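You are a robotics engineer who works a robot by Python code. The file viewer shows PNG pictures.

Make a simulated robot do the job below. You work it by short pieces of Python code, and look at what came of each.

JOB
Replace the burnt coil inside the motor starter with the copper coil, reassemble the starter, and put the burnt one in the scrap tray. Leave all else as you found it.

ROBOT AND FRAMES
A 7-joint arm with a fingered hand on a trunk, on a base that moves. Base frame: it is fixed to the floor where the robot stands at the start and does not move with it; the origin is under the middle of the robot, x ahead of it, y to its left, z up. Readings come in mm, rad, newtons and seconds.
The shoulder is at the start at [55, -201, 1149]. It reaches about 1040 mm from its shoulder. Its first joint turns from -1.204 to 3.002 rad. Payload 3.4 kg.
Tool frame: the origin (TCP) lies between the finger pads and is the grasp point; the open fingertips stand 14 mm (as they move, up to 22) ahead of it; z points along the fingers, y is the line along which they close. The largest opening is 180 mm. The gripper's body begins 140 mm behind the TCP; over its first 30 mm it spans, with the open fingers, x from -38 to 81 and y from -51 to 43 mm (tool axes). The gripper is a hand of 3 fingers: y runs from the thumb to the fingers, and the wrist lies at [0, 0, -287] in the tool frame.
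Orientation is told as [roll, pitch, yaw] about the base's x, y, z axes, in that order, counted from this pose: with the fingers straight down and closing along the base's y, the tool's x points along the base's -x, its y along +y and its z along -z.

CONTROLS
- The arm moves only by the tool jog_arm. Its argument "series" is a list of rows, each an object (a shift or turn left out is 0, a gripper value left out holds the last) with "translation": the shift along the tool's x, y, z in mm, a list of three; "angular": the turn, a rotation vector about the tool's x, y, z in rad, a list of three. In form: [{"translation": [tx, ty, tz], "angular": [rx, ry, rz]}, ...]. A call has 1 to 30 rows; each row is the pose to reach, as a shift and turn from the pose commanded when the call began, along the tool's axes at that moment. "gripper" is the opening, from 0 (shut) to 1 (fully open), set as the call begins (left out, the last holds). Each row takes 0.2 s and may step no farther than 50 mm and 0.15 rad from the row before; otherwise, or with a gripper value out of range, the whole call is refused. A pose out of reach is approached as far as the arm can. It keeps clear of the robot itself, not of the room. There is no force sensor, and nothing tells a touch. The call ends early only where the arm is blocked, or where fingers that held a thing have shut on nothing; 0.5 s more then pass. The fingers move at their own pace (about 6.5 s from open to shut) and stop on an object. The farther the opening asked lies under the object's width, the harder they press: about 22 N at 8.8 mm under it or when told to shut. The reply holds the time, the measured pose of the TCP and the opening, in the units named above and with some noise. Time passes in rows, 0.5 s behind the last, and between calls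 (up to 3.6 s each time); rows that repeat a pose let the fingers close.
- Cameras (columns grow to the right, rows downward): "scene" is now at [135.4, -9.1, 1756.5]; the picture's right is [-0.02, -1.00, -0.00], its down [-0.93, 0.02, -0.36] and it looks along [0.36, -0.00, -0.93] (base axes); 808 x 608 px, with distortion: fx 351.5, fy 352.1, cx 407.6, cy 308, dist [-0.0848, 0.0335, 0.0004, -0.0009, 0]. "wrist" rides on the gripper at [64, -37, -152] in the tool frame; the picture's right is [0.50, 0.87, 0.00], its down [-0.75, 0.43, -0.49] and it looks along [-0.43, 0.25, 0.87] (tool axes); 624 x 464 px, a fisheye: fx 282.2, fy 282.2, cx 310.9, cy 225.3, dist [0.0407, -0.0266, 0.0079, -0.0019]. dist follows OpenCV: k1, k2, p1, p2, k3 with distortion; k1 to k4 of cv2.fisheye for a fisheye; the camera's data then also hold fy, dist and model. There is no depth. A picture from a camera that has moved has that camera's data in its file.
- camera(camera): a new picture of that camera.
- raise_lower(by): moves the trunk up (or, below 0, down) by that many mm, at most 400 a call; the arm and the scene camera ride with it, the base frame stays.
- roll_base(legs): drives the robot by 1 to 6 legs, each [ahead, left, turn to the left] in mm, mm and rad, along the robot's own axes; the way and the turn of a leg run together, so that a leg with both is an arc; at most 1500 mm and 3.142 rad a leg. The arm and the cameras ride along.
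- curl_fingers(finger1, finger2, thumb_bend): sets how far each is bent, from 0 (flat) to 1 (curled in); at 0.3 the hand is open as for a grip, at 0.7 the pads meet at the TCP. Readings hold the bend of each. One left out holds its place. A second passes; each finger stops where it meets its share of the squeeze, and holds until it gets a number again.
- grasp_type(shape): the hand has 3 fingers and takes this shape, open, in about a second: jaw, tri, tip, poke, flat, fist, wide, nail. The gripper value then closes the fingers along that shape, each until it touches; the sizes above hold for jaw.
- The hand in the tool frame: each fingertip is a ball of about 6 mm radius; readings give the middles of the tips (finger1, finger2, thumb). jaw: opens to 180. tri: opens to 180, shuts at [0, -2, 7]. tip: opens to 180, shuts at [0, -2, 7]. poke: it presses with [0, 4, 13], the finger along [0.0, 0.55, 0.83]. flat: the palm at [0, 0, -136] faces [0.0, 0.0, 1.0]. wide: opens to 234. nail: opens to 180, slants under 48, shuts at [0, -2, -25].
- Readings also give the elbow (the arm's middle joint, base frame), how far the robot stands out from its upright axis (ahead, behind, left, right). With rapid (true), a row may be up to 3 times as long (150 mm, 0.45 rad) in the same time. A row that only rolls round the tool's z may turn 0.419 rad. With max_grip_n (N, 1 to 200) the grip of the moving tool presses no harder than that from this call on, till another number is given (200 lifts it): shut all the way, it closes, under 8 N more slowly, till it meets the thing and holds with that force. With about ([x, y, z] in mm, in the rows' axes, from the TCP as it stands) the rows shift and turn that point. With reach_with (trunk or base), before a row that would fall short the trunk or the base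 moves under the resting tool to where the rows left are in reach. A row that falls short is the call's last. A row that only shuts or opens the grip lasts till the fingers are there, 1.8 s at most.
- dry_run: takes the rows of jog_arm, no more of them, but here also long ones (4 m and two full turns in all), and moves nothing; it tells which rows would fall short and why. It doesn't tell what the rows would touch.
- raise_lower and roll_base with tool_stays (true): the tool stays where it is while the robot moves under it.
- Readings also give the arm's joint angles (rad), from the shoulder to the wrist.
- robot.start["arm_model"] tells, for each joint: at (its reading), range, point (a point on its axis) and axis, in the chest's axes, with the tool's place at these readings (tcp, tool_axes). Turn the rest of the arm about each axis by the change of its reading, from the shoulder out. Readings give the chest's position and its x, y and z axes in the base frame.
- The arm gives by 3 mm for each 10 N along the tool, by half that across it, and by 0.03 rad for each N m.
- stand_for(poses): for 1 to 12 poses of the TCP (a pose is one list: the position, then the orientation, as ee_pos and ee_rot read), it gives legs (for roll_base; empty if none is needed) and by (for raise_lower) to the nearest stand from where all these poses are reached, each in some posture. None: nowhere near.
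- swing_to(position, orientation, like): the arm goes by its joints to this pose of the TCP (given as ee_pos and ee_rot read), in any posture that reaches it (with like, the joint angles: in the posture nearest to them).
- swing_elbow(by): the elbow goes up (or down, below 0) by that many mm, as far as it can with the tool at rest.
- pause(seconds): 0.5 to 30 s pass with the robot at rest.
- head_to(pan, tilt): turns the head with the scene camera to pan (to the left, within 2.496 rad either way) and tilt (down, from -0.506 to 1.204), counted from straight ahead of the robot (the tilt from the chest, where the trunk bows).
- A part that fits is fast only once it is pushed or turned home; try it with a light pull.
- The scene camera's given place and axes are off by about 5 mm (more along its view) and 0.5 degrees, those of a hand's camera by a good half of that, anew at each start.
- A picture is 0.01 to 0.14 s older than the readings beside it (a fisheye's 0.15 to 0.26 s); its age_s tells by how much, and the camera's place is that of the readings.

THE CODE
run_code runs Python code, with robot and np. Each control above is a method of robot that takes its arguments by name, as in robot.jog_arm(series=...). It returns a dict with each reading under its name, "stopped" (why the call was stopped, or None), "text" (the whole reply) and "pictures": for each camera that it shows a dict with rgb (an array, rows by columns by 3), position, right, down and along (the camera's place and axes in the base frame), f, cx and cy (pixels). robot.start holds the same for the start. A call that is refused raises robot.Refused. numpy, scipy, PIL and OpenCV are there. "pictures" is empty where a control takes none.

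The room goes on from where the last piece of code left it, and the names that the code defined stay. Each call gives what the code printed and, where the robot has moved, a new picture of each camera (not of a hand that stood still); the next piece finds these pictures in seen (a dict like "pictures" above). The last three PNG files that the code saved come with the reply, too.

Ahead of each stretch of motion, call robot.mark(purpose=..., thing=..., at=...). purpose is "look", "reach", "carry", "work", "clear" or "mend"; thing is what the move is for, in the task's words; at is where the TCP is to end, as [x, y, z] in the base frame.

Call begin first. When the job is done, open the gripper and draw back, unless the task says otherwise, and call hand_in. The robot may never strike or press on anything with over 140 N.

Request:
begin()

```text
The code runs in /workdir/runs/start0.
time: 0.0
ee_pos: [403.5, -185.4, 957.5]
ee_rot: [0.0, 0.001, -0.002]
opening: 179.6
shape: jaw
bend: [0.3, 0.3, 0.3]
fingertips: [[82.6, 48.1, 7.3], [-82.8, 48.2, 7.3], [0.1, -96.8, 7.0]]
joint angles: [1.396, 0.908, -0.929, 2.122, -1.513, 2.016, 2.74]
elbow: [307.2, -489.3, 1091.9]
trunk travel left (down, up): [-257.0, 286.0]
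robot x, y, heading: [0.5, 1.0, 0.004]
stands out: [517.0, 255.0, 235.0, 575.0]
chest position: [38.7, -6.0, 1149.2]
chest axes: [[0.9929, 0.0005, -0.1188], [0.0, 1.0, 0.0045], [0.1188, -0.0045, 0.9929]]
head pan, tilt: [-0.021, 1.201]
at 0 s; pictures: scene, wrist
```

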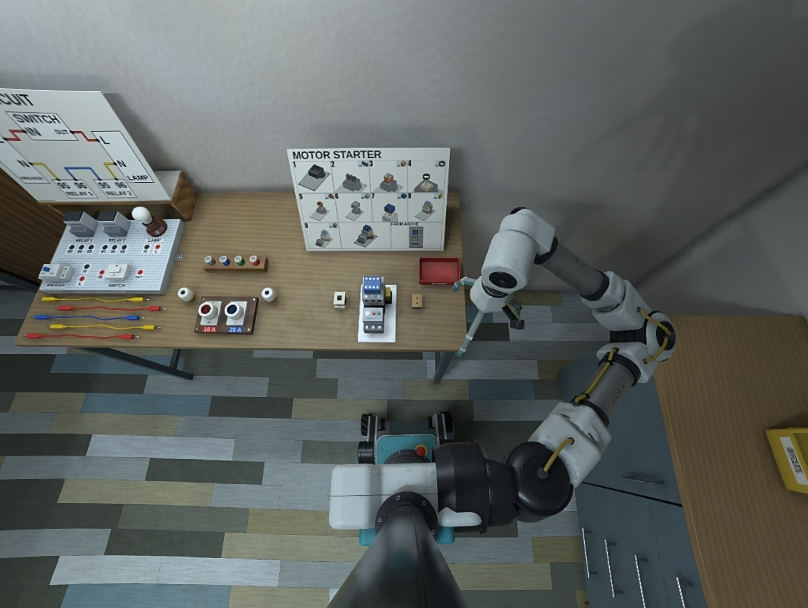

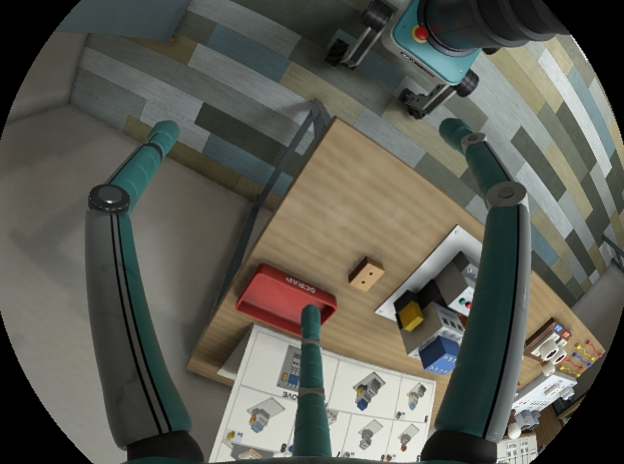

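```python
from PIL import Image
import cv2, json
print(robot.start.keys())
print(robot.start['arm_model'])
for k,p in robot.start['pictures'].items():
    print(k,{a:b for a,b in p.items() if a!='rgb'})
def crop(p,box,s,name):
    im=Image.fromarray(p['rgb'] if isinstance(p,dict) else p).crop(box)
    im=im.resize((int(im.width*s),int(im.height*s)),Image.LANCZOS); im.save(name)
P=robot.start['pictures']
crop(P['scene'],(280,140,470,260),6,'a.png')
crop(P['scene'],(315,245,475,355),7,'b.png')
crop(P['wrist'],(210,210,510,464),4,'c.png')
```

```text
dict_keys(['stopped', 'text', 'time', 'ee_pos', 'ee_rot', 'opening', 'shape', 'bend', 'fingertips', 'joint angles', 'elbow', 'trunk travel left (down, up)', 'robot x, y, heading', 'stands out', 'chest position', 'chest axes', 'head pan, tilt', 'pictures', 'arm_model'])
{'at': [1.39574, 0.9067, -0.92799, 2.12162, -1.5139, 2.01533, 2.73964], 'range': [[-1.15192, 2.96706], [-0.40143, 2.56563], [-2.56563, 2.56563], [0.03491, 2.51327], [-2.86234, 2.86234], [-2.00713, 2.00713], [-3.00197, 3.00197]], 'point': [[16.1, -120.9, 0.8], [16.1, -195.8, 1.2], [86.2, -286.8, -10.6], [272.9, -483.2, -22.6], [335.6, -401.7, 35.3], [347.3, -174.1, 139.4], [353.9, -174.6, 84.9]], 'axis': [[-0.0005, -1.0, 0.0045], [-0.1711, -0.0043, -0.9853], [0.6068, -0.7883, -0.1019], [-0.3284, -0.3654, 0.871], [0.2991, 0.8345, 0.4628], [-0.9132, 0.391, -0.1149], [0.1213, -0.0082, -0.9926]], 'slides': [False, False, False, False, False, False, False], 'tcp': [382.1, -176.5, -145.6], 'tool_axes': [[-0.9926, -0.0001, -0.1213], [0.0009, 1.0, -0.0082], [0.1213, -0.0082, -0.9926]]}
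scene {'position': array([ 135.4,   -9.1, 1756.5]), 'right': array([-0.0211, -0.9998, -0.0044]), 'down': array([-0.933 ,  0.0213, -0.3592]), 'along': array([ 0.3593, -0.0035, -0.9332]), 'f': 351.5, 'cx': 407.6, 'cy': 308.0, 'fy': 352.1, 'dist': array([-0.0848,  0.0335,  0.0004, -0.0009,  0.    ]), 'model': 'radial', 'age_s': 0.022}
wrist {'position': array([ 339.2, -221.2, 1108.4]), 'right': array([-0.5001,  0.866 ,  0.0011]), 'down': array([0.754 , 0.4349, 0.4922]), 'along': array([ 0.4258,  0.247 , -0.8705]), 'f': 282.2, 'cx': 310.9, 'cy': 225.3, 'fy': 282.2, 'dist': array([ 0.0407, -0.0266,  0.0079, -0.0019]), 'model': 'fisheye', 'age_s': 0.181}
at 0 s; pictures: a.png, b.png, c.png
```

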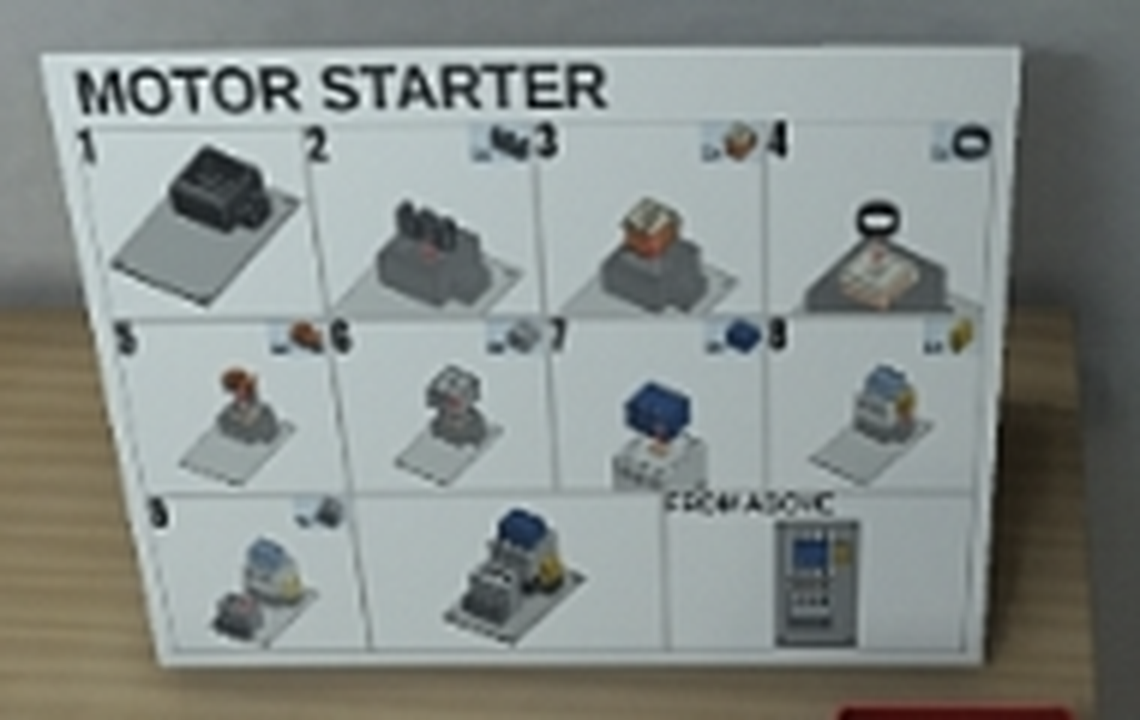

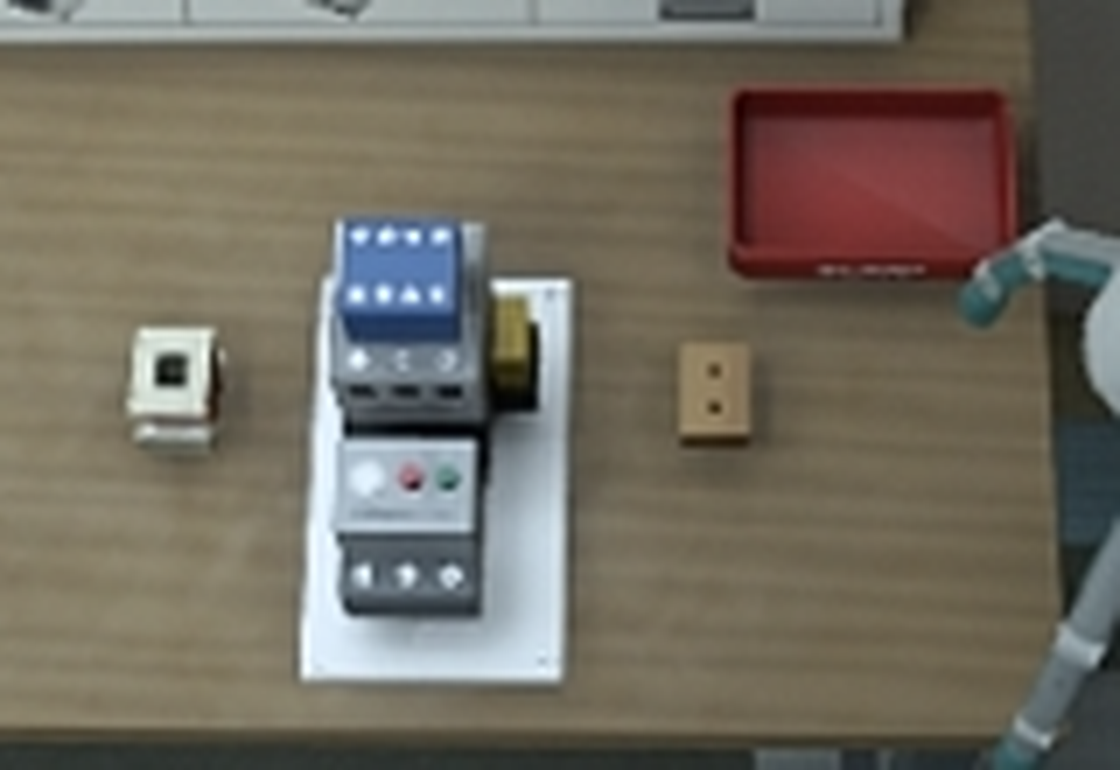

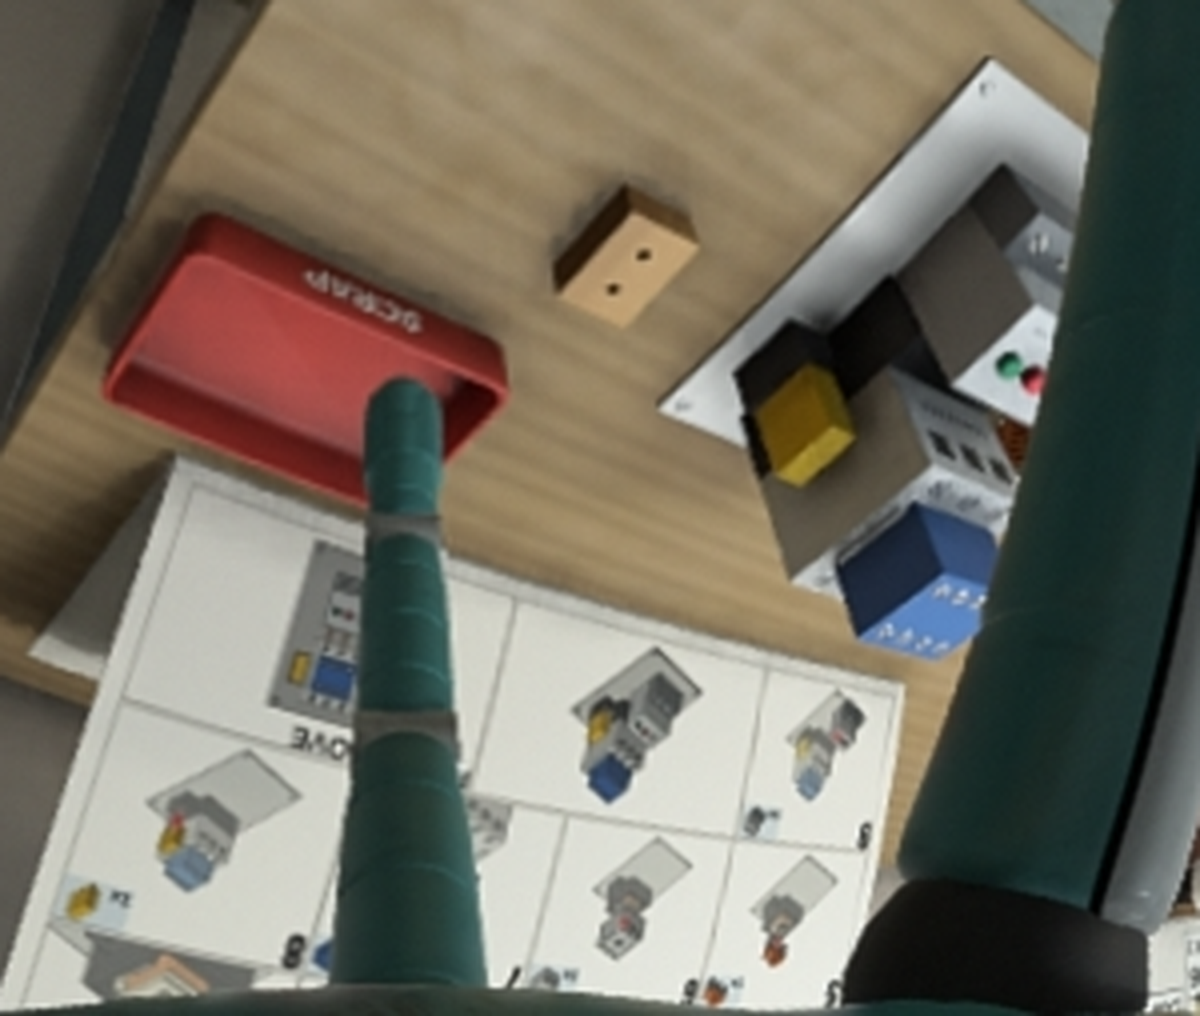

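```python
from scipy.spatial.transform import Rotation as Rot
def KD(p):
    return np.array([[p['f'],0,p['cx']],[0,p['fy'],p['cy']],[0,0,1.]]), np.array(p['dist'],float)
def Rc(p): return np.array([p['right'],p['down'],p['along']]).T
def ray(p,u,v):
    K,D=KD(p); pt=np.array([[[u,v]]],float)
    if p['model']=='fisheye':
        x=(u-p['cx'])/p['f']; y=(v-p['cy'])/p['fy']; td=np.hypot(x,y); t=td
        for i in range(30):
            t=td/(1+D[0]*t**2+D[1]*t**4+D[2]*t**6+D[3]*t**8)
        d=np.array([np.sin(t)*x/max(td,1e-9),np.sin(t)*y/max(td,1e-9),np.cos(t)])
    else:
        q=cv2.undistortPointsIter(pt,K,D,None,None,(3,100,1e-9))[0,0]; d=np.array([q[0],q[1],1.])
    d=Rc(p)@d
    return np.array(p['position'],float), d/np.linalg.norm(d)
def proj(p,X):
    X=np.atleast_2d(np.array(X,float)); K,D=KD(p)
    c=(X-p['position'])@Rc(p)
    if p['model']=='fisheye':
        r=np.hypot(c[:,0],c[:,1]); t=np.arctan2(r,c[:,2]); td=t*(1+D[0]*t**2+D[1]*t**4+D[2]*t**6+D[3]*t**8)
        s=td/np.maximum(r,1e-9); x=c[:,0]*s; y=c[:,1]*s
    else:
        a=c[:,0]/c[:,2]; b=c[:,1]/c[:,2]; r2=a*a+b*b; k=1+D[0]*r2+D[1]*r2**2+D[4]*r2**3
        x=a*k+2*D[2]*a*b+D[3]*(r2+2*a*a); y=b*k+D[2]*(r2+2*b*b)+2*D[3]*a*b
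    return np.stack([x*p['f']+p['cx'],y*p['fy']+p['cy']],1)
def onz(p,u,v,z):
    o,d=ray(p,u,v); return o+d*(z-o[2])/d[2]
def tri(*obs):
    A=np.zeros((3,3)); b=np.zeros(3); rs=[]
    for p,u,v in obs:
        o,d=ray(p,u,v); M=np.eye(3)-np.outer(d,d); A+=M; b+=M@o; rs.append((o,M))
    X=np.linalg.solve(A,b)
    return X.round(1),[round(float(np.linalg.norm(M@(X-o))),1) for o,M in rs]
def cp(box,s,x,y): return (box[0]+(x+.5)/s-.5, box[1]+(y+.5)/s-.5)
def avg(cam,n=8):
    ps=[robot.camera(camera=cam)['pictures'][cam] for i in range(n)]
    p=dict(ps[-1]); p['rgb']=np.mean([q['rgb'].astype(float) for q in ps],0).round().astype(np.uint8)
    for k in ['position','right','down','along']: p[k]=np.mean([q[k] for q in ps],0)
    return p
np.set_printoptions(suppress=True,precision=3,linewidth=150)
S0=avg('scene'); W0=avg('wrist')
sb=(315,245); wb=(210,210)
for n,a,b in [('hole far',(714,370),(613,289)),('hole near',(714,406),(643,255)),('plate far right',(573,280),(659,408)),('plate near right',(563,682),(988,58)),('green',(447,477),(1008,365)),('red',(411,477),(1034,380)),('poster br',(903,38),(178,457)),('blue top near right',(458,310),(944,587)),('blue top far right',(459,220),(858,637))]:
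    print(n,tri((S0,*cp(sb,7,*a)),(W0,*cp(wb,4,*b))))
print(tri((S0,467,350.5),(W0,335,117)))
crop(S0,(280,140,470,260),7,'a.png')
```

```text
hole far (array([521.8, -38. , 825.8]), [3.6, 3.6])
hole near (array([505.6, -37.6, 825.7]), [4.0, 4.0])
plate far right (array([567.9,  19.8, 816.9]), [3.6, 3.6])
plate near right (array([391.4,  23.5, 819. ]), [5.3, 5.3])
green (array([456.7,  65.9, 878.6]), [4.8, 4.8])
red (array([456.5,  79.4, 880.2]), [4.7, 4.7])
poster br (array([ 685.9, -126.4,  813.6]), [1.3, 1.3])
blue top near right (array([503.7,  58.2, 933. ]), [2.8, 2.8])
blue top far right (array([541.7,  59.1, 927.7]), [4.0, 4.0])
(array([ 365.6, -176.7,  810. ]), [5.4, 5.4])
at 0 s; pictures: a.png
```

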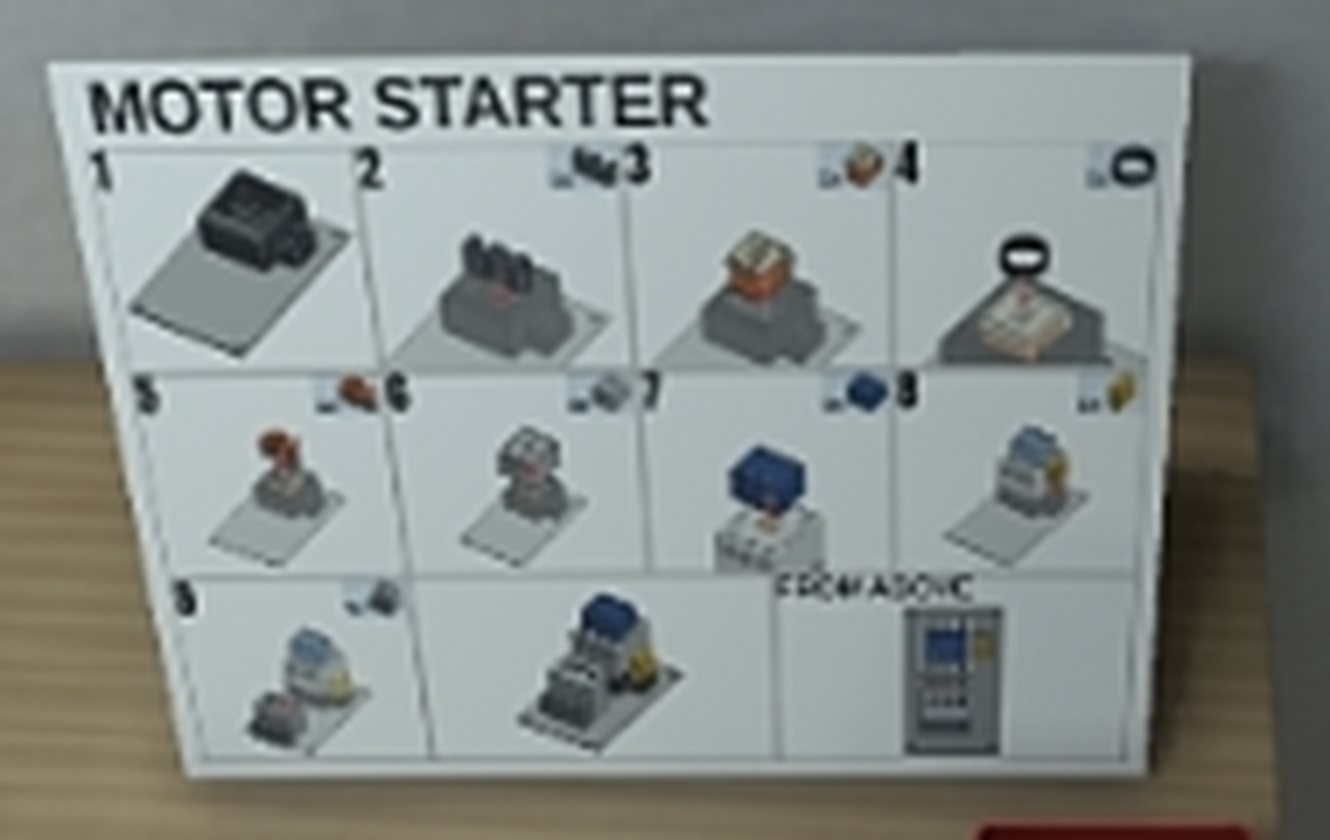

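```python
R0=np.diag([-1.,1,-1])
def RM(rpy): return Rot.from_euler('xyz',rpy).as_matrix()@R0
def RPY(R): return Rot.from_matrix(R@R0.T).as_euler('xyz')
last=robot.camera(camera='wrist'); print(last['text'])
cmdP=np.array(robot.start['ee_pos'],float); cmdR=RM(robot.start['ee_rot'])
def row(P,R):
    return {'translation':[float(v) for v in cmdR.T@(np.array(P,float)-cmdP)],'angular':[float(v) for v in Rot.from_matrix(cmdR.T@R).as_rotvec()]}
for P,rpy in [((450,40,1000),(0,0,0)),((450,40,1000),(0,-0.4,0)),((520,75,930),(0,0,0)),((520,75,1030),(0,0,0)),((520,75,1030),(0,0,1.57)),((520,75,850),(0,0,1.57)),((510,175,830),(0,0,0)),((510,175,830),(0,0,1.57)),((510,175,830),(0,0,3.1))]:
    r=robot.dry_run(series=[row(P,RM(rpy))]); print(P,rpy,r['text'])
def rect(p,O,U,V,w,h,s,name=None,interp=cv2.INTER_CUBIC):
    O,U,V=[np.array(a,float) for a in (O,U,V)]
    jj,ii=np.meshgrid(np.arange(int(w*s)),np.arange(int(h*s)))
    X=O+jj.reshape(-1,1)/s*U+ii.reshape(-1,1)/s*V
    uv=proj(p,X).astype(np.float32).reshape(ii.shape+(2,))
    im=cv2.remap(p['rgb'],uv[...,0],uv[...,1],interp)
    if name: Image.fromarray(im).save(name)
    return im
def view(p,X,half,name=None,N=1000,up=(0,0,1),gamma=1.0):
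    X=np.array(X,float); d=X-p['position']; d/=np.linalg.norm(d)
    U=np.cross(d,up); U/=np.linalg.norm(U); V=np.cross(d,U); s=N/(2*half); O=X-half*U-half*V
    im=rect(p,O,U,V,2*half+1e-6,2*half+1e-6,s,None,cv2.INTER_LANCZOS4)
    im=(255*(im/255.)**gamma).astype(np.uint8)
    if name: Image.fromarray(im).save(name)
    return lambda x,y: (p,*proj(p,O+x/s*U+y/s*V)[0])
view(W0,(490,60,870),110,'a.png',gamma=0.7)
```

```text
taken
(450, 40, 1000) (0, 0, 0) every row is in reach
fingertips at the last pose, as now bent (base frame): [[365.0, 89.0, 993.0], [531.0, 90.0, 994.0], [449.0, -55.0, 994.0]]
(450, 40, 1000) (0, -0.4, 0) every row is in reach
fingertips at the last pose, as now bent (base frame): [[375.0, 89.0, 962.0], [528.0, 90.0, 1027.0], [451.0, -55.0, 994.0]]
(520, 75, 930) (0, 0, 0) every row is in reach
fingertips at the last pose, as now bent (base frame): [[435.0, 124.0, 924.0], [601.0, 125.0, 924.0], [519.0, -19.0, 924.0]]
(520, 75, 1030) (0, 0, 0) every row is in reach
fingertips at the last pose, as now bent (base frame): [[435.0, 124.0, 1024.0], [601.0, 125.0, 1024.0], [519.0, -19.0, 1024.0]]
(520, 75, 1030) (0, 0, 1.57) every row is in reach
fingertips at the last pose, as now bent (base frame): [[471.0, -6.0, 1024.0], [470.0, 160.0, 1024.0], [614.0, 77.0, 1024.0]]
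(520, 75, 850) (0, 0, 1.57) every row is in reach
fingertips at the last pose, as now bent (base frame): [[471.0, -7.0, 844.0], [471.0, 159.0, 844.0], [615.0, 77.0, 844.0]]
(510, 175, 830) (0, 0, 0) every row is in reach
fingertips at the last pose, as now bent (base frame): [[425.0, 224.0, 824.0], [591.0, 225.0, 824.0], [509.0, 81.0, 824.0]]
(510, 175, 830) (0, 0, 1.57) every row is in reach
fingertips at the last pose, as now bent (base frame): [[461.0, 93.0, 824.0], [460.0, 259.0, 824.0], [604.0, 177.0, 824.0]]
(510, 175, 830) (0, 0, 3.1) every row is in reach
fingertips at the last pose, as now bent (base frame): [[590.0, 125.0, 824.0], [424.0, 132.0, 824.0], [512.0, 272.0, 824.0]]
at 0 s; pictures: scene, wrist, a.png
```

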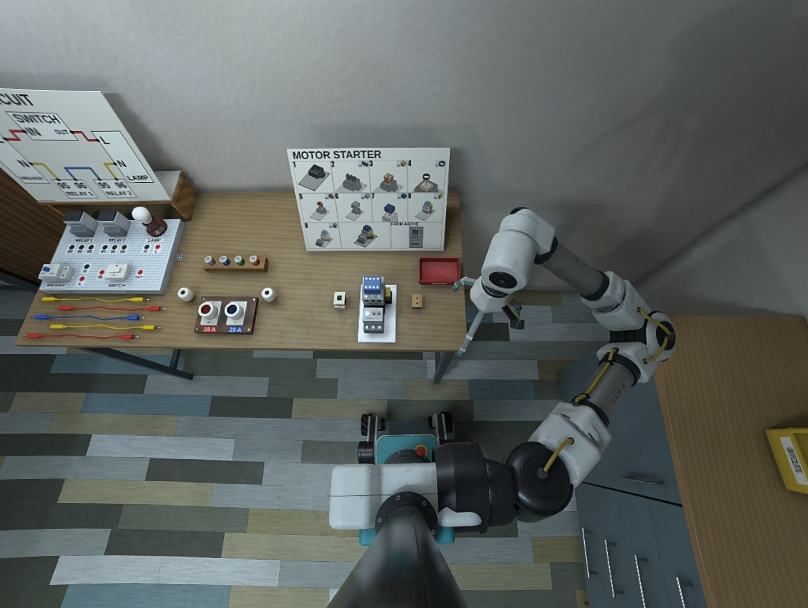

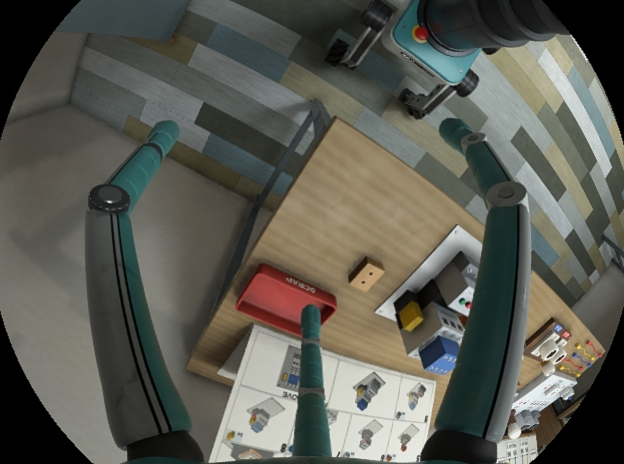

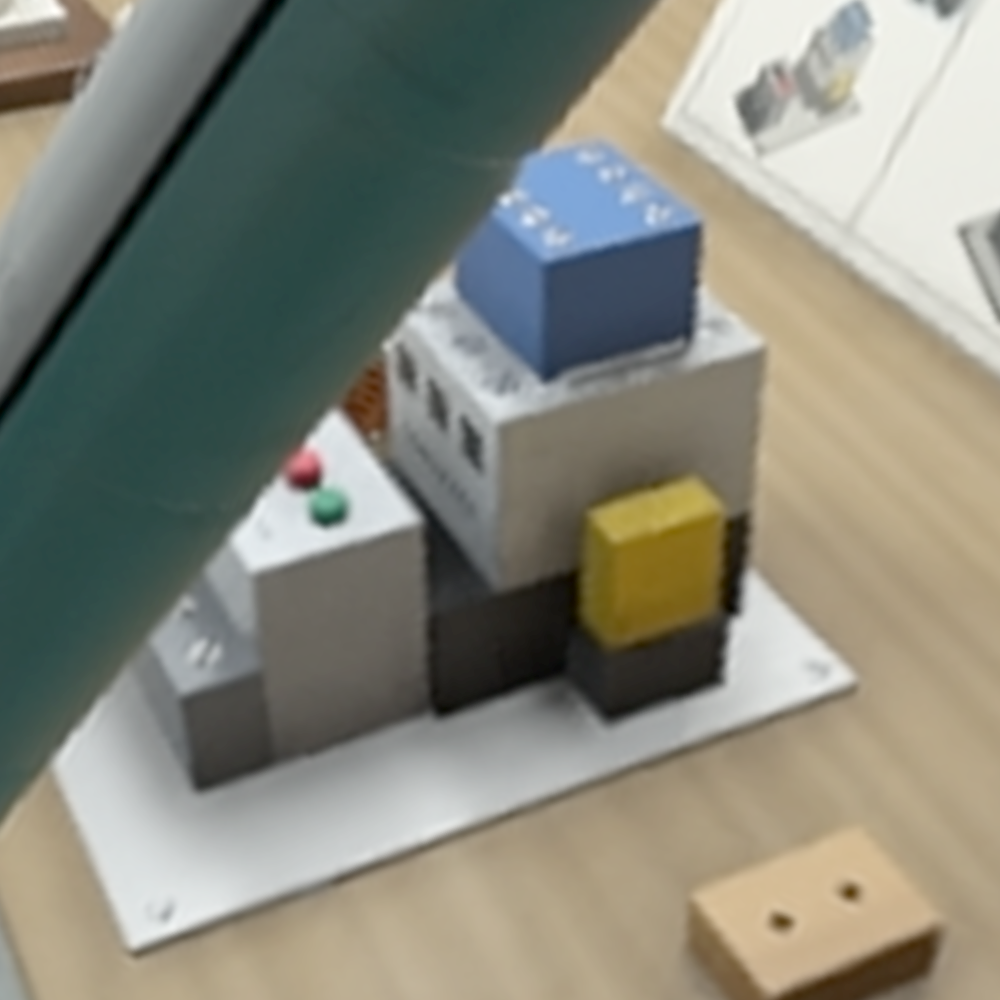

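```python
T0P=np.array(robot.start['ee_pos']); T0R=RM(robot.start['ee_rot'])
def toolcam(p,P,R):
    q=dict(p); q['position']=R.T@(p['position']-P)
    for k in ['right','down','along']: q[k]=R.T@p[k]
    return q
Wt=toolcam(W0,T0P,T0R); print(Wt['position'],Rc(Wt).T)
def onplane(p,u,v,X0,n):
    o,d=ray(p,u,v); n=np.array(n,float); return o+d*((np.array(X0)-o)@n)/(d@n)
for uv in [(452,130),(473,139),(506,194),(495,320),(470,440)]:
    X=onplane(Wt,*uv,(0,0,0),(0.5,-0.866,0)); print('f1',uv,X,np.hypot(X[0],X[1]))
for uv in [(166,132),(155,148),(109,198),(118,320),(150,440)]:
    X=onplane(Wt,*uv,(0,0,0),(1,0,0)); print('th',uv,X)
print(proj(Wt,robot.start['fingertips']))
f=view(W0,(490,60,870),110,None)
for n,xy in [('hous top near',(499,421)),('hous top far',(767,347)),('hous bot near',(499,590)),('hous bot far',(750,513)),('base bot near',(437,715)),('base top near',(431,610))]:
    print(n,onplane(*f(*xy),(0,50,0),(0,1,0)))
for n,xy in [('blue top near',(546,262)),('blue top far',(700,222)),('blue bot near',(547,380)),('blue bot far',(692,338))]:
    print(n,onplane(*f(*xy),(0,58,0),(0,1,0)))
print(last.keys())
```

```text
[  64.379  -35.929 -150.836] [[ 0.502  0.865 -0.001]
 [-0.753  0.436 -0.493]
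 [-0.426  0.248  0.87 ]]
f1 (452, 130) [85.753 49.511  7.966] 99.01990254130011
f1 (473, 139) [ 86.288  49.82  -16.508] 99.63766405187611
f1 (506, 194) [ 71.407  41.228 -70.425] 82.45402568587475
f1 (495, 320) [  45.422   26.225 -113.019] 52.44915248253757
f1 (470, 440) [  32.038   18.498 -137.688] 36.99501302767847
th (166, 132) [  0.    -97.412   4.806]
th (155, 148) [  0.    -90.373 -20.802]
th (109, 198) [  0.    -81.331 -73.082]
th (118, 320) [   0.     -52.438 -113.566]
th (150, 440) [   0.     -35.173 -137.574]
[[447.974 133.066]
 [309.433 311.566]
 [168.511 131.511]]
hous top near [484.397  50.    898.818]
hous top far [551.272  50.    896.956]
hous bot near [484.384  50.    853.824]
hous bot far [551.336  50.    851.103]
base bot near [468.409  50.    823.286]
base top near [467.687  50.    854.744]
blue top near [499.46   58.    927.991]
blue top far [536.538  58.    927.704]
blue bot near [500.204  58.    899.412]
blue bot far [536.698  58.    899.175]
dict_keys(['stopped', 'text', 'taken', 'pictures'])
at 0 s; pictures: none, as the robot has not moved
```

```python
from scipy.spatial.transform import Slerp
LOG=[]
def brief(r):
    print('t',r.get('time'),'pos',r.get('ee_pos'),'rot',r.get('ee_rot'),'open',r.get('opening'),'bend',r.get('bend'),'stopped',r.get('stopped'))
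    print('  tips',r.get('fingertips'),'q',r.get('joint angles'))
def path(wps,step=40,astep=0.12,ease=True):
    Ps=[cmdP]; Rs=[cmdR]
    for P,R in wps:
        Ps.append(np.array(P,float)); Rs.append(Rs[-1] if R is None else R)
    c=[0]
    for i in range(1,len(Ps)):
        rv=Rot.from_matrix(Rs[i-1].T@Rs[i]).as_rotvec()
        c.append(c[-1]+max(np.linalg.norm(Ps[i]-Ps[i-1])/step,np.linalg.norm(rv)/astep,1e-6))
    n=max(1,int(np.ceil(c[-1]-1e-6)))
    if ease and n>=3:
        w=np.r_[0.5,np.ones(n-1),0.5]
    else: w=np.ones(n)
    ts=np.minimum(np.cumsum(w)/w.sum()*c[-1],c[-1])
    sl=Slerp(c,Rot.from_matrix(np.array(Rs))); Pa=np.array(Ps)
    return [(np.array([np.interp(t,c,Pa[:,k]) for k in range(3)]),sl(t).as_matrix()) for t in ts]
def run(poses,quiet=False,**kw):
    global cmdP,cmdR,last
    r=robot.jog_arm(series=[row(P,R) for P,R in poses],**kw); last=r; LOG.append(r)
    if r['stopped']:
        print(r['text']); cmdP=np.array(r['ee_pos'],float); cmdR=RM(r['ee_rot'])
    else:
        cmdP,cmdR=np.array(poses[-1][0],float),poses[-1][1]
    if not quiet: brief(r); print('  cmd',cmdP,RPY(cmdR),'err',np.array(r['ee_pos'])-cmdP)
    return r
def go(wps,step=40,astep=0.12,**kw): return run(path(wps,step,astep),**kw)
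robot.mark(purpose='reach',thing='blue block on the motor starter',at=[470,20,985])
r=go([((470,20,985),RM((0,0,0)))]); print(r['text'])
W1=avg('wrist'); W1['r']=r
view(W1,(490,90,870),130,'a.png',gamma=0.7)
view(W1,(730,90,900),200,'b.png',N=1200)
```

```text
t 2.6 pos [466.5, 20.3, 983.6] rot [0.002, 0.003, -0.002] open 179.6 bend [0.3, 0.3, 0.3] stopped None
  tips [[82.6, 48.1, 7.3], [-82.8, 48.2, 7.3], [0.1, -96.8, 7.0]] q [1.861, 0.41, -1.466, 1.721, -1.388, 1.717, 2.902]
  cmd [470.  20. 985.] [-0.  0.  0.] err [-3.5  0.3 -1.4]
time: 2.6
ee_pos: [466.5, 20.3, 983.6]
ee_rot: [0.002, 0.003, -0.002]
opening: 179.6
shape: jaw
bend: [0.3, 0.3, 0.3]
fingertips: [[82.6, 48.1, 7.3], [-82.8, 48.2, 7.3], [0.1, -96.8, 7.0]]
joint angles: [1.861, 0.41, -1.466, 1.721, -1.388, 1.717, 2.902]
elbow: [411.8, -326.3, 1215.6]
joints allow a turn about the tool's z of: [0.175, -5.76]
trunk travel left (down, up): [-257.0, 286.0]
robot x, y, heading: [0.5, 0.9, 0.004]
stands out: [578.0, 255.0, 235.0, 396.0]
chest position: [38.8, -3.5, 1150.8]
chest axes: [[0.9929, 0.0004, -0.1189], [-0.0001, 1.0, 0.0026], [0.1189, -0.0026, 0.9929]]
head pan, tilt: [-0.021, 1.201]
at 3 s; pictures: scene, wrist, a.png, b.png
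```

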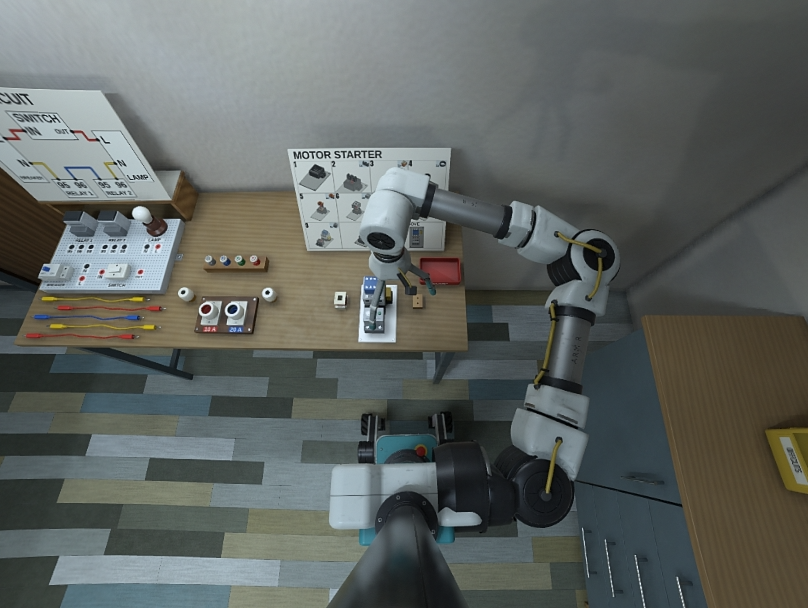

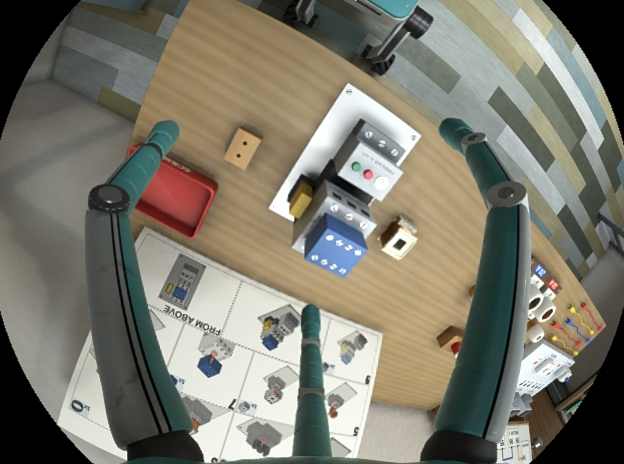

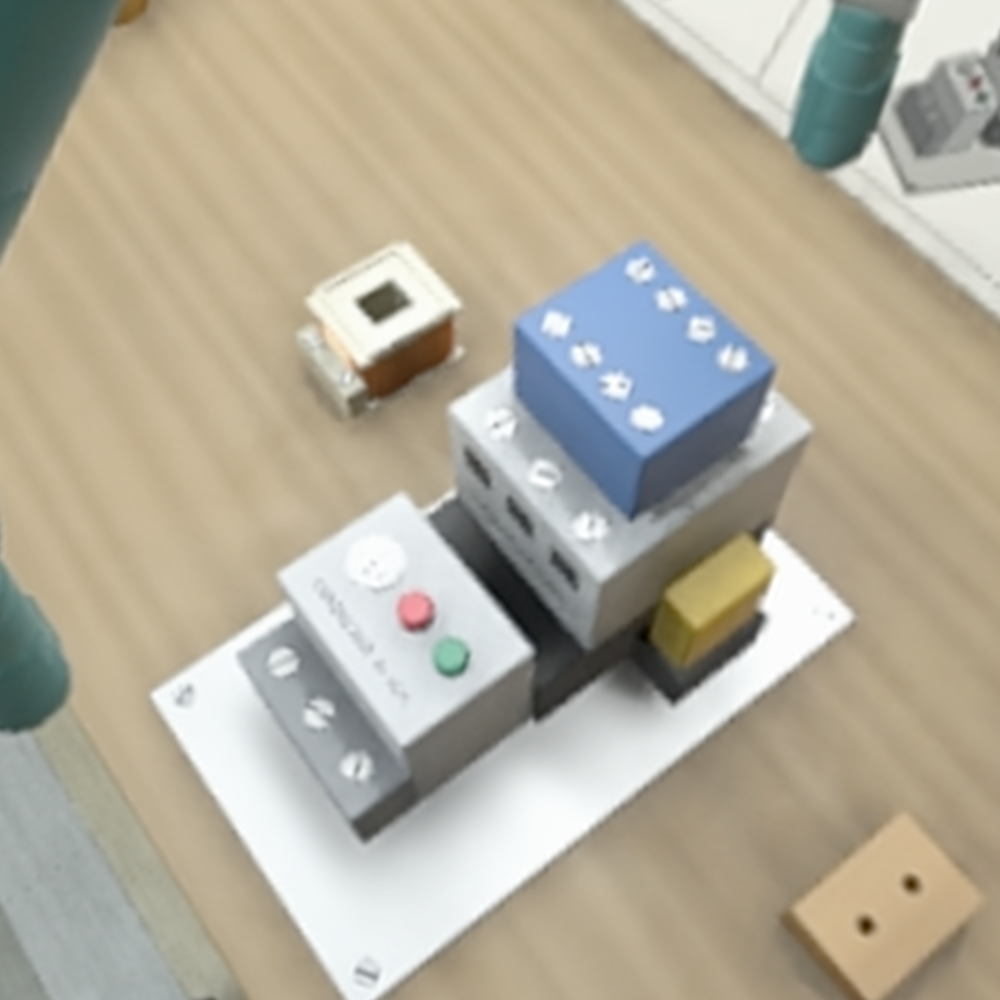

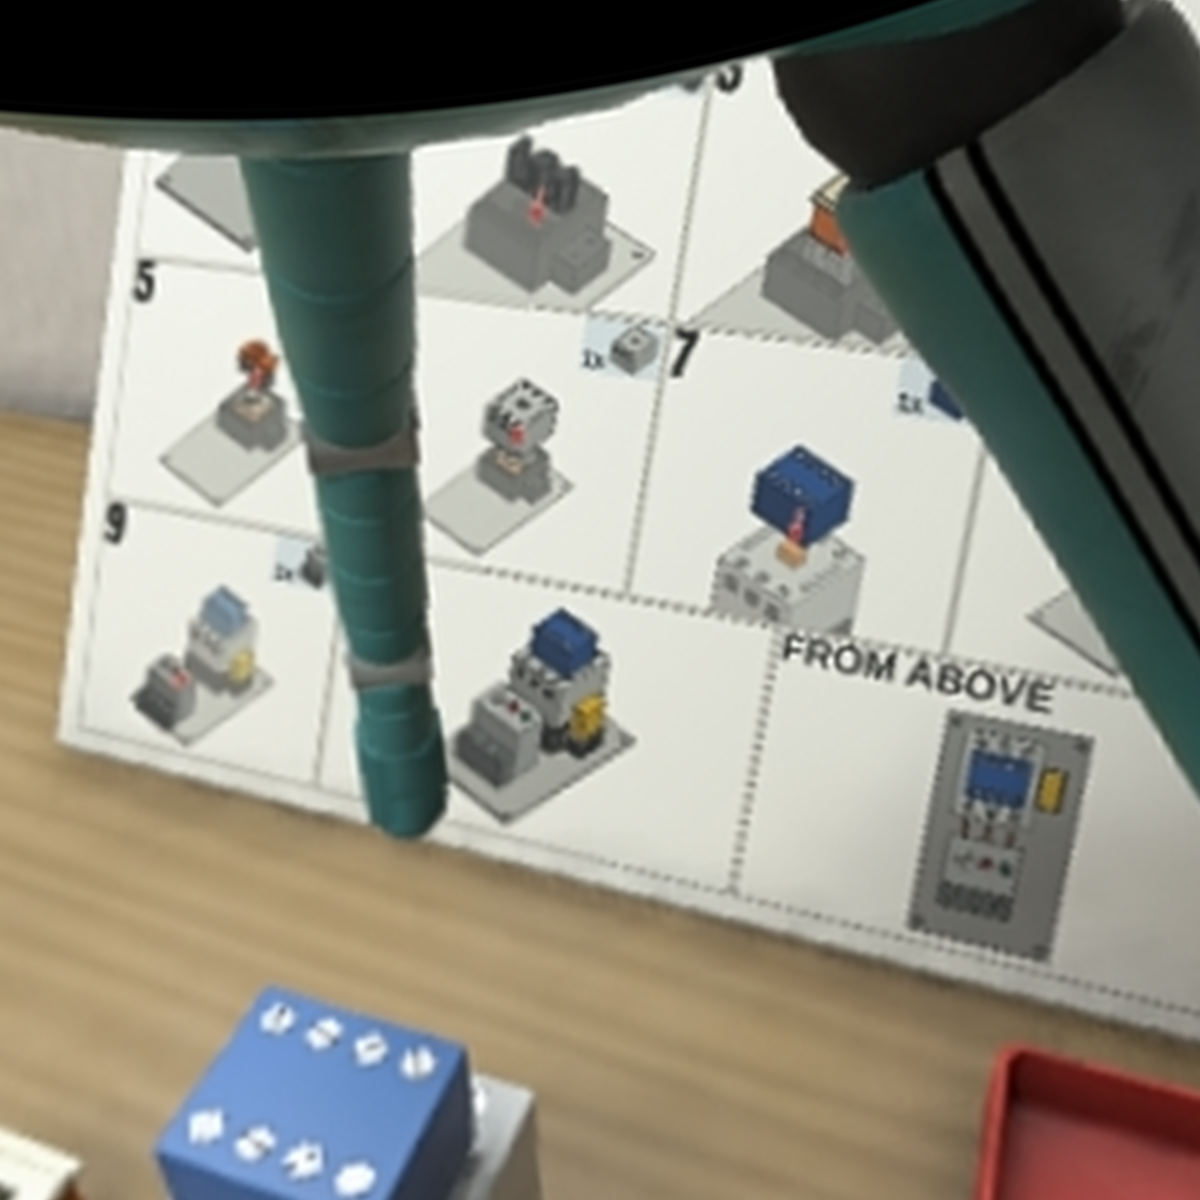

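```python
Wt1=toolcam(W1,np.array(r['ee_pos']),RM(r['ee_rot'])); print(Wt1['position'],Rc(Wt1).T)
for i in range(3):
    p=robot.camera(camera='wrist')['pictures']['wrist']; print(p['position'],p['right'],p['along'])
f0=view(W0,(490,60,870),110,None); f1=view(W1,(490,90,870),130,None)
pts=[('hous top NR',(499,421),(600,587)),('hous top FR',(767,347),(813,429)),('hous bot NR',(499,590),(589,651)),('hous top NL',(384,345),(447,409)),('blue top NR',(546,262),(642,461)),('blue top FR',(700,222),(777,367)),('blue top FL',(597,138),(645,240)),('blue bot NR',(547,380),(630,519)),
('plate FR',(858,681),(856,615)),('plate screw FR',(817,666),(826,613)),('plate screw NR',(160,910),(367,971)),('hole far',(849,890),(911,884)),('hole near',(780,920),(866,926)),('green',(328,502),(452,654)),('relay top FR',(422,524),(533,650)),('relay top NR',(253,573),(408,748)),('relay top FL',(335,408),(402,492))]
for n,a,b in pts: print(n,tri(f0(*a),f1(*b)))
print(robot.dry_run(series=[{}])['text'])
```

```text
[  62.68   -36.522 -151.286] [[ 0.502  0.865  0.   ]
 [-0.752  0.437 -0.493]
 [-0.427  0.248  0.87 ]]
[ 404.2  -16.4 1135. ] [-0.5    0.866  0.003] [ 0.425  0.249 -0.871]
[ 404.2  -16.4 1135. ] [-0.5    0.866  0.003] [ 0.425  0.249 -0.871]
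[ 404.2  -16.4 1135. ] [-0.5    0.866  0.003] [ 0.425  0.249 -0.871]
hous top NR (array([483.1,  46.9, 901.2]), [0.4, 0.4])
hous top FR (array([549.2,  46.1, 900.2]), [0.9, 0.9])
hous bot NR (array([484.1,  47.6, 856. ]), [0.9, 0.9])
hous top NL (array([490.9, 116.1, 879.6]), [2.0, 2.0])
blue top NR (array([498.2,  54.7, 930.2]), [0.6, 0.6])
blue top FR (array([534.7,  53.5, 930.9]), [1.3, 1.3])
blue top FL (array([535.4,  96.2, 931.7]), [1.4, 1.4])
blue bot NR (array([499.1,  55.1, 901.6]), [0.5, 0.5])
plate FR (array([561.5,  14.8, 822.3]), [1.0, 1.0])
plate screw FR (array([553.3,  20.3, 826.1]), [1.0, 1.0])
plate screw NR (array([394.4,  26. , 822.7]), [0.6, 0.6])
hole far (array([512. , -44.6, 836.7]), [0.9, 0.9])
hole near (array([495.9, -44.4, 836.6]), [1.0, 1.0])
green (array([451. ,  60.9, 882.9]), [1.0, 1.0])
relay top FR (array([467.7,  51.2, 877.7]), [0.9, 0.9])
relay top NR (array([430.1,  50.6, 879.2]), [1.2, 1.2])
relay top FL (array([471. , 106.5, 872.8]), [0.2, 0.2])
every row is in reach
fingertips at the last pose, as now bent (base frame): [[386.0, 69.0, 979.0], [552.0, 70.0, 979.0], [469.0, -75.0, 979.0]]
at 3 s; pictures: scene, wrist
```

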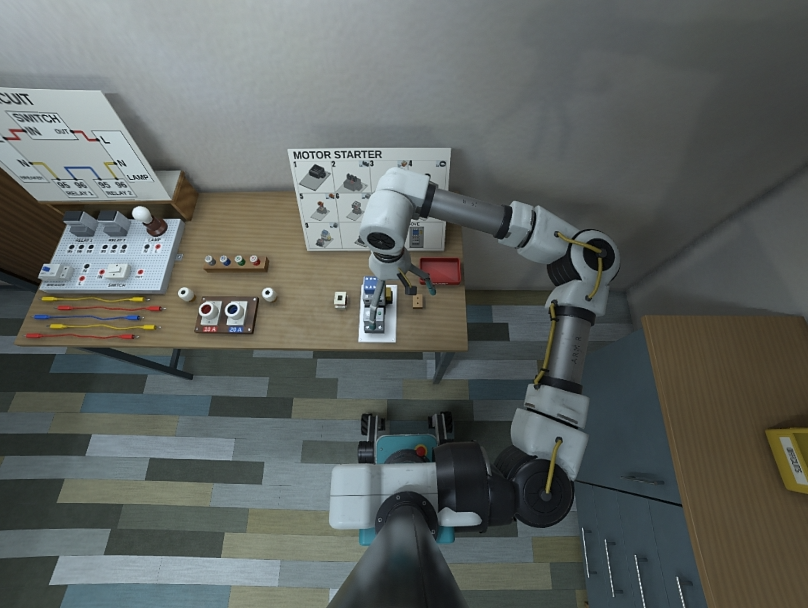

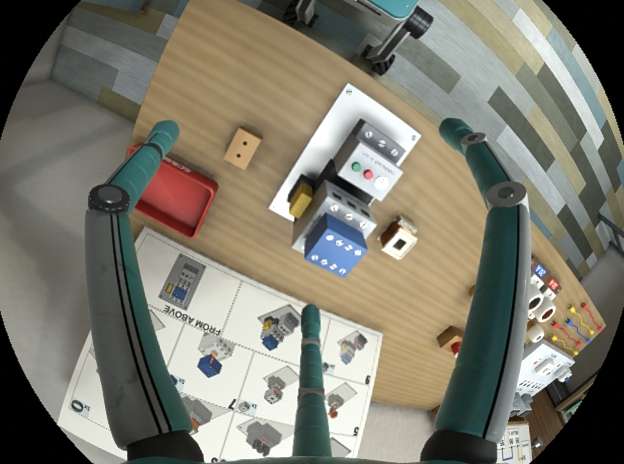

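```python
al=np.array([-0.4268,0.2464,0.8701]); al/=np.linalg.norm(al); rt=np.array([0.5,np.sqrt(3)/2,0]); RCT=np.array([rt,np.cross(al,rt),al]).T; PCT=np.array([64.,-37,-152])
def orth(M):
    u,s,v=np.linalg.svd(M); return u@v
def tcp(p):
    R=orth(Rc(p))@RCT.T; return p['position']-R@PCT,R
PICS={'W0':W0,'W1':W1}
def snap(name,n=8):
    p=avg('wrist',n); p['r']=last; p['cmd']=(cmdP.copy(),cmdR.copy()); PICS[name]=p
    P,R=tcp(p); print(name,'tcp from cam',P,RPY(R).round(4),'minus cmd',P-cmdP); return p
robot.mark(purpose='reach',thing='blue block on the motor starter',at=[517,72,958])
ps=path([((517,72,960),RM((0,0,0)))],step=9)
r=run(ps,gripper=0.42)
W2=snap('W2')
view(W2,(500,90,880),100,'a.png',gamma=0.8,up=(1,0,0))
```

```text
t 5.2 pos [516.2, 73.7, 961.2] rot [0.002, 0.003, -0.002] open 75.9 bend [0.53, 0.53, 0.53] stopped None
  tips [[37.5, 22.3, 6.8], [-37.8, 21.8, 6.9], [0.0, -43.8, 7.4]] q [1.831, 0.258, -1.503, 1.489, -1.442, 1.686, 2.813]
  cmd [517.  72. 960.] [0. 0. 0.] err [-0.8  1.7  1.2]
W2 tcp from cam [515.295  73.635 960.731] [-0.001  0.004  0.   ] minus cmd [-1.705  1.635  0.731]
at 5 s; pictures: scene, wrist, a.png
```

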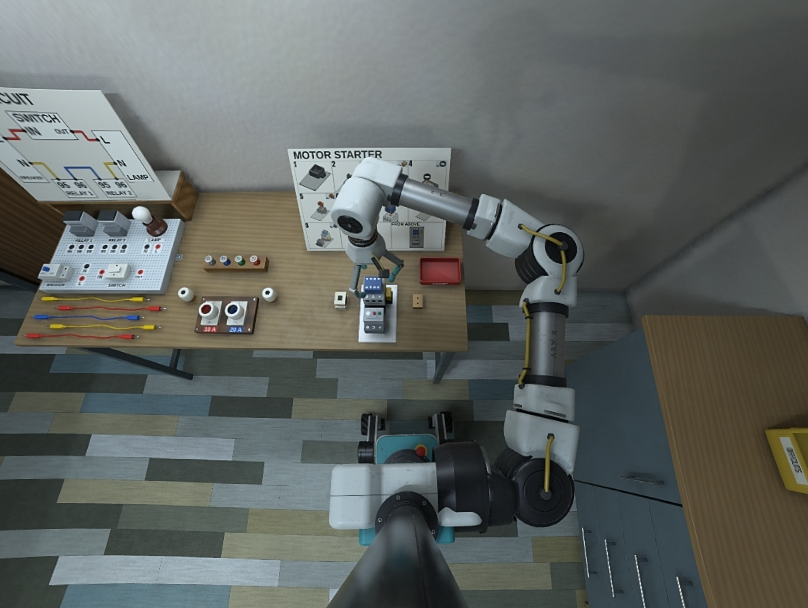

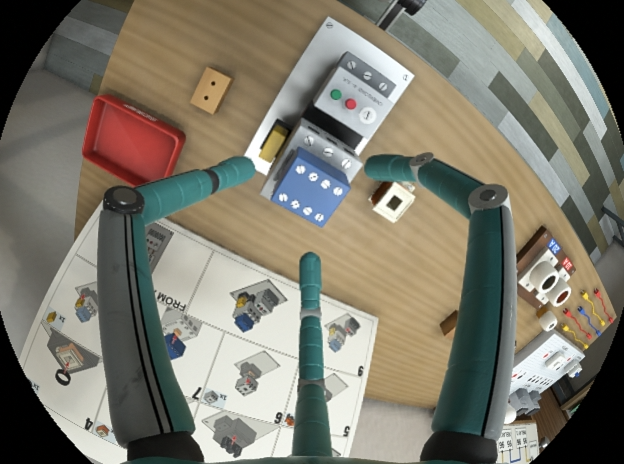

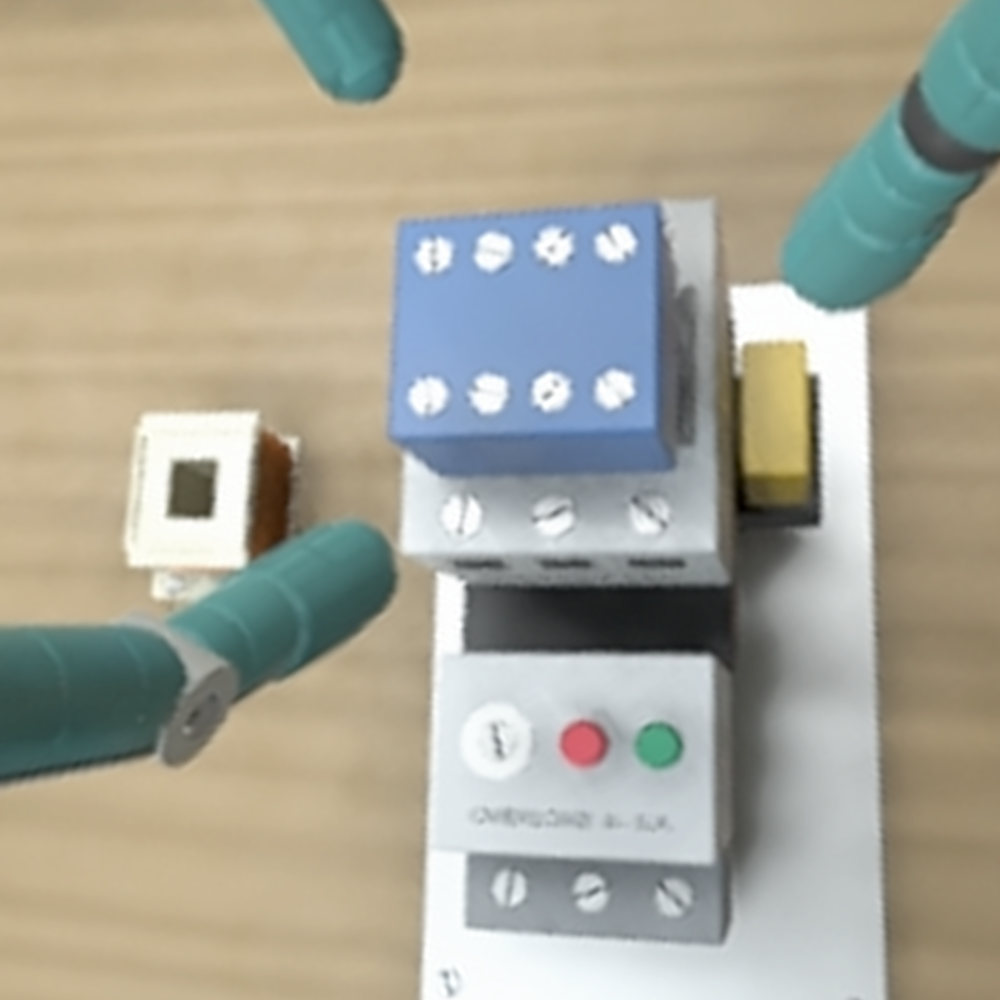

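```python
from scipy.optimize import least_squares
from scipy.ndimage import map_coordinates
WT=dict(W2); WT['position']=PCT.copy(); WT['right'],WT['down'],WT['along']=RCT.T
for uv in [(375,168),(421,162),(488,197)]:
    X=onplane(WT,*uv,(0,0,0),(0.5,-0.866,0)); print('f1',uv,X,np.hypot(X[0],X[1]))
for uv in [(243,168),(211,182),(125,203)]:
    X=onplane(WT,*uv,(0,0,0),(1,0,0)); print('th',uv,X)
def corr(p,m,e=None):
    q=dict(p); R=orth(Rc(p)); pos=p['position']+R@RCT.T@np.array(m[:3]); R=R@Rot.from_rotvec(np.array(m[3:6])*1e-3).as_matrix()
    if e is not None:
        P,_=tcp(p); E=Rot.from_rotvec(np.array(e[3:6])*1e-3).as_matrix(); pos=P+E@(pos-P)+e[:3]; R=E@R
    q['position']=pos; q['right'],q['down'],q['along']=R.T; return q
def edge_search(img,uv,nrm,k,minstr=6):
    s=np.arange(-k-1,k+1.01,0.25); tang=np.stack([-nrm[:,1],nrm[:,0]],1)
    prof=0
    for o in (-0.7,0,0.7):
        xy=uv[:,None,:]+s[None,:,None]*nrm[:,None,:]+o*tang[:,None,:]
        prof=prof+np.stack([map_coordinates(img[...,c],[xy[...,1],xy[...,0]],order=3,prefilter=False,mode='nearest') for c in range(3)],-1)/3
    g=np.linalg.norm(prof[:,4:]-prof[:,:-4],axis=-1); sg=s[2:-2]
    loc=np.zeros_like(g,bool); loc[:,1:-1]=(g[:,1:-1]>=g[:,2:])&(g[:,1:-1]>g[:,:-2])
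    sc=np.where(loc,np.sqrt(g)*np.exp(-0.5*(sg/(k*0.8))**2),0); i=np.clip(sc.argmax(1),1,len(sg)-2); n=np.arange(len(i))
    a,b,c=g[n,i-1],g[n,i],g[n,i+1]; d=sg[i]+0.25*np.clip(0.5*(a-c)/np.minimum(a-2*b+c,-1e-6),-1,1)
    return uv+d[:,None]*nrm,(b>minstr)&(sc.max(1)>0),b
def tipring(c,X,rad,ang):
    d=X-c['position']; L=np.linalg.norm(d); d=d/L; a=np.cross(d,c['down']); a/=np.linalg.norm(a); a=-a; b=np.cross(d,a)
    return X+rad*(np.cos(ang)[:,None]*a+np.sin(ang)[:,None]*b)
def draw(p,polys,box,s,name,pts=None,gamma=1.0):
    im=np.array(Image.fromarray(p['rgb']).crop(box).resize(((box[2]-box[0])*s,(box[3]-box[1])*s),Image.LANCZOS))
    im=np.ascontiguousarray((255*(im/255.)**gamma).astype(np.uint8))
    T=lambda uv:(((uv-np.array(box[:2])+.5)*s-.5)*16).round().astype(np.int32)
    for X in polys: cv2.polylines(im,[T(proj(p,X))],False,(255,0,0),1,cv2.LINE_AA,4)
    if pts is not None:
        for q in T(pts): cv2.circle(im,(int(q[0]),int(q[1])),24,(0,255,0),-1,cv2.LINE_AA,4)
    if name: Image.fromarray(im).save(name)
    return im
an=np.linspace(0,2*np.pi,40)
draw(WT,[tipring(WT,np.array(t),6,an) for t in W2['r']['fingertips']],(210,130,410,290),6,'a.png')
WT1=dict(WT); WT1['rgb']=W1['rgb']
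draw(WT1,[tipring(WT,np.array(t),6,an) for t in W1['r']['fingertips']],(140,100,480,340),4,'b.png')
view(W2,(760,-60,970),70,'c.png',N=900)
```

```text
f1 (375, 168) [38.682 22.333  9.335] 44.66591295767908
f1 (421, 162) [ 58.486  33.768 -12.815] 67.53461757361238
f1 (488, 197) [ 65.631  37.893 -67.085] 75.78453489689005
th (243, 168) [  0.    -46.652   6.441]
th (211, 182) [  0.    -55.804 -28.279]
th (125, 203) [  0.    -76.286 -72.754]
at 5 s; pictures: a.png, b.png, c.png
```

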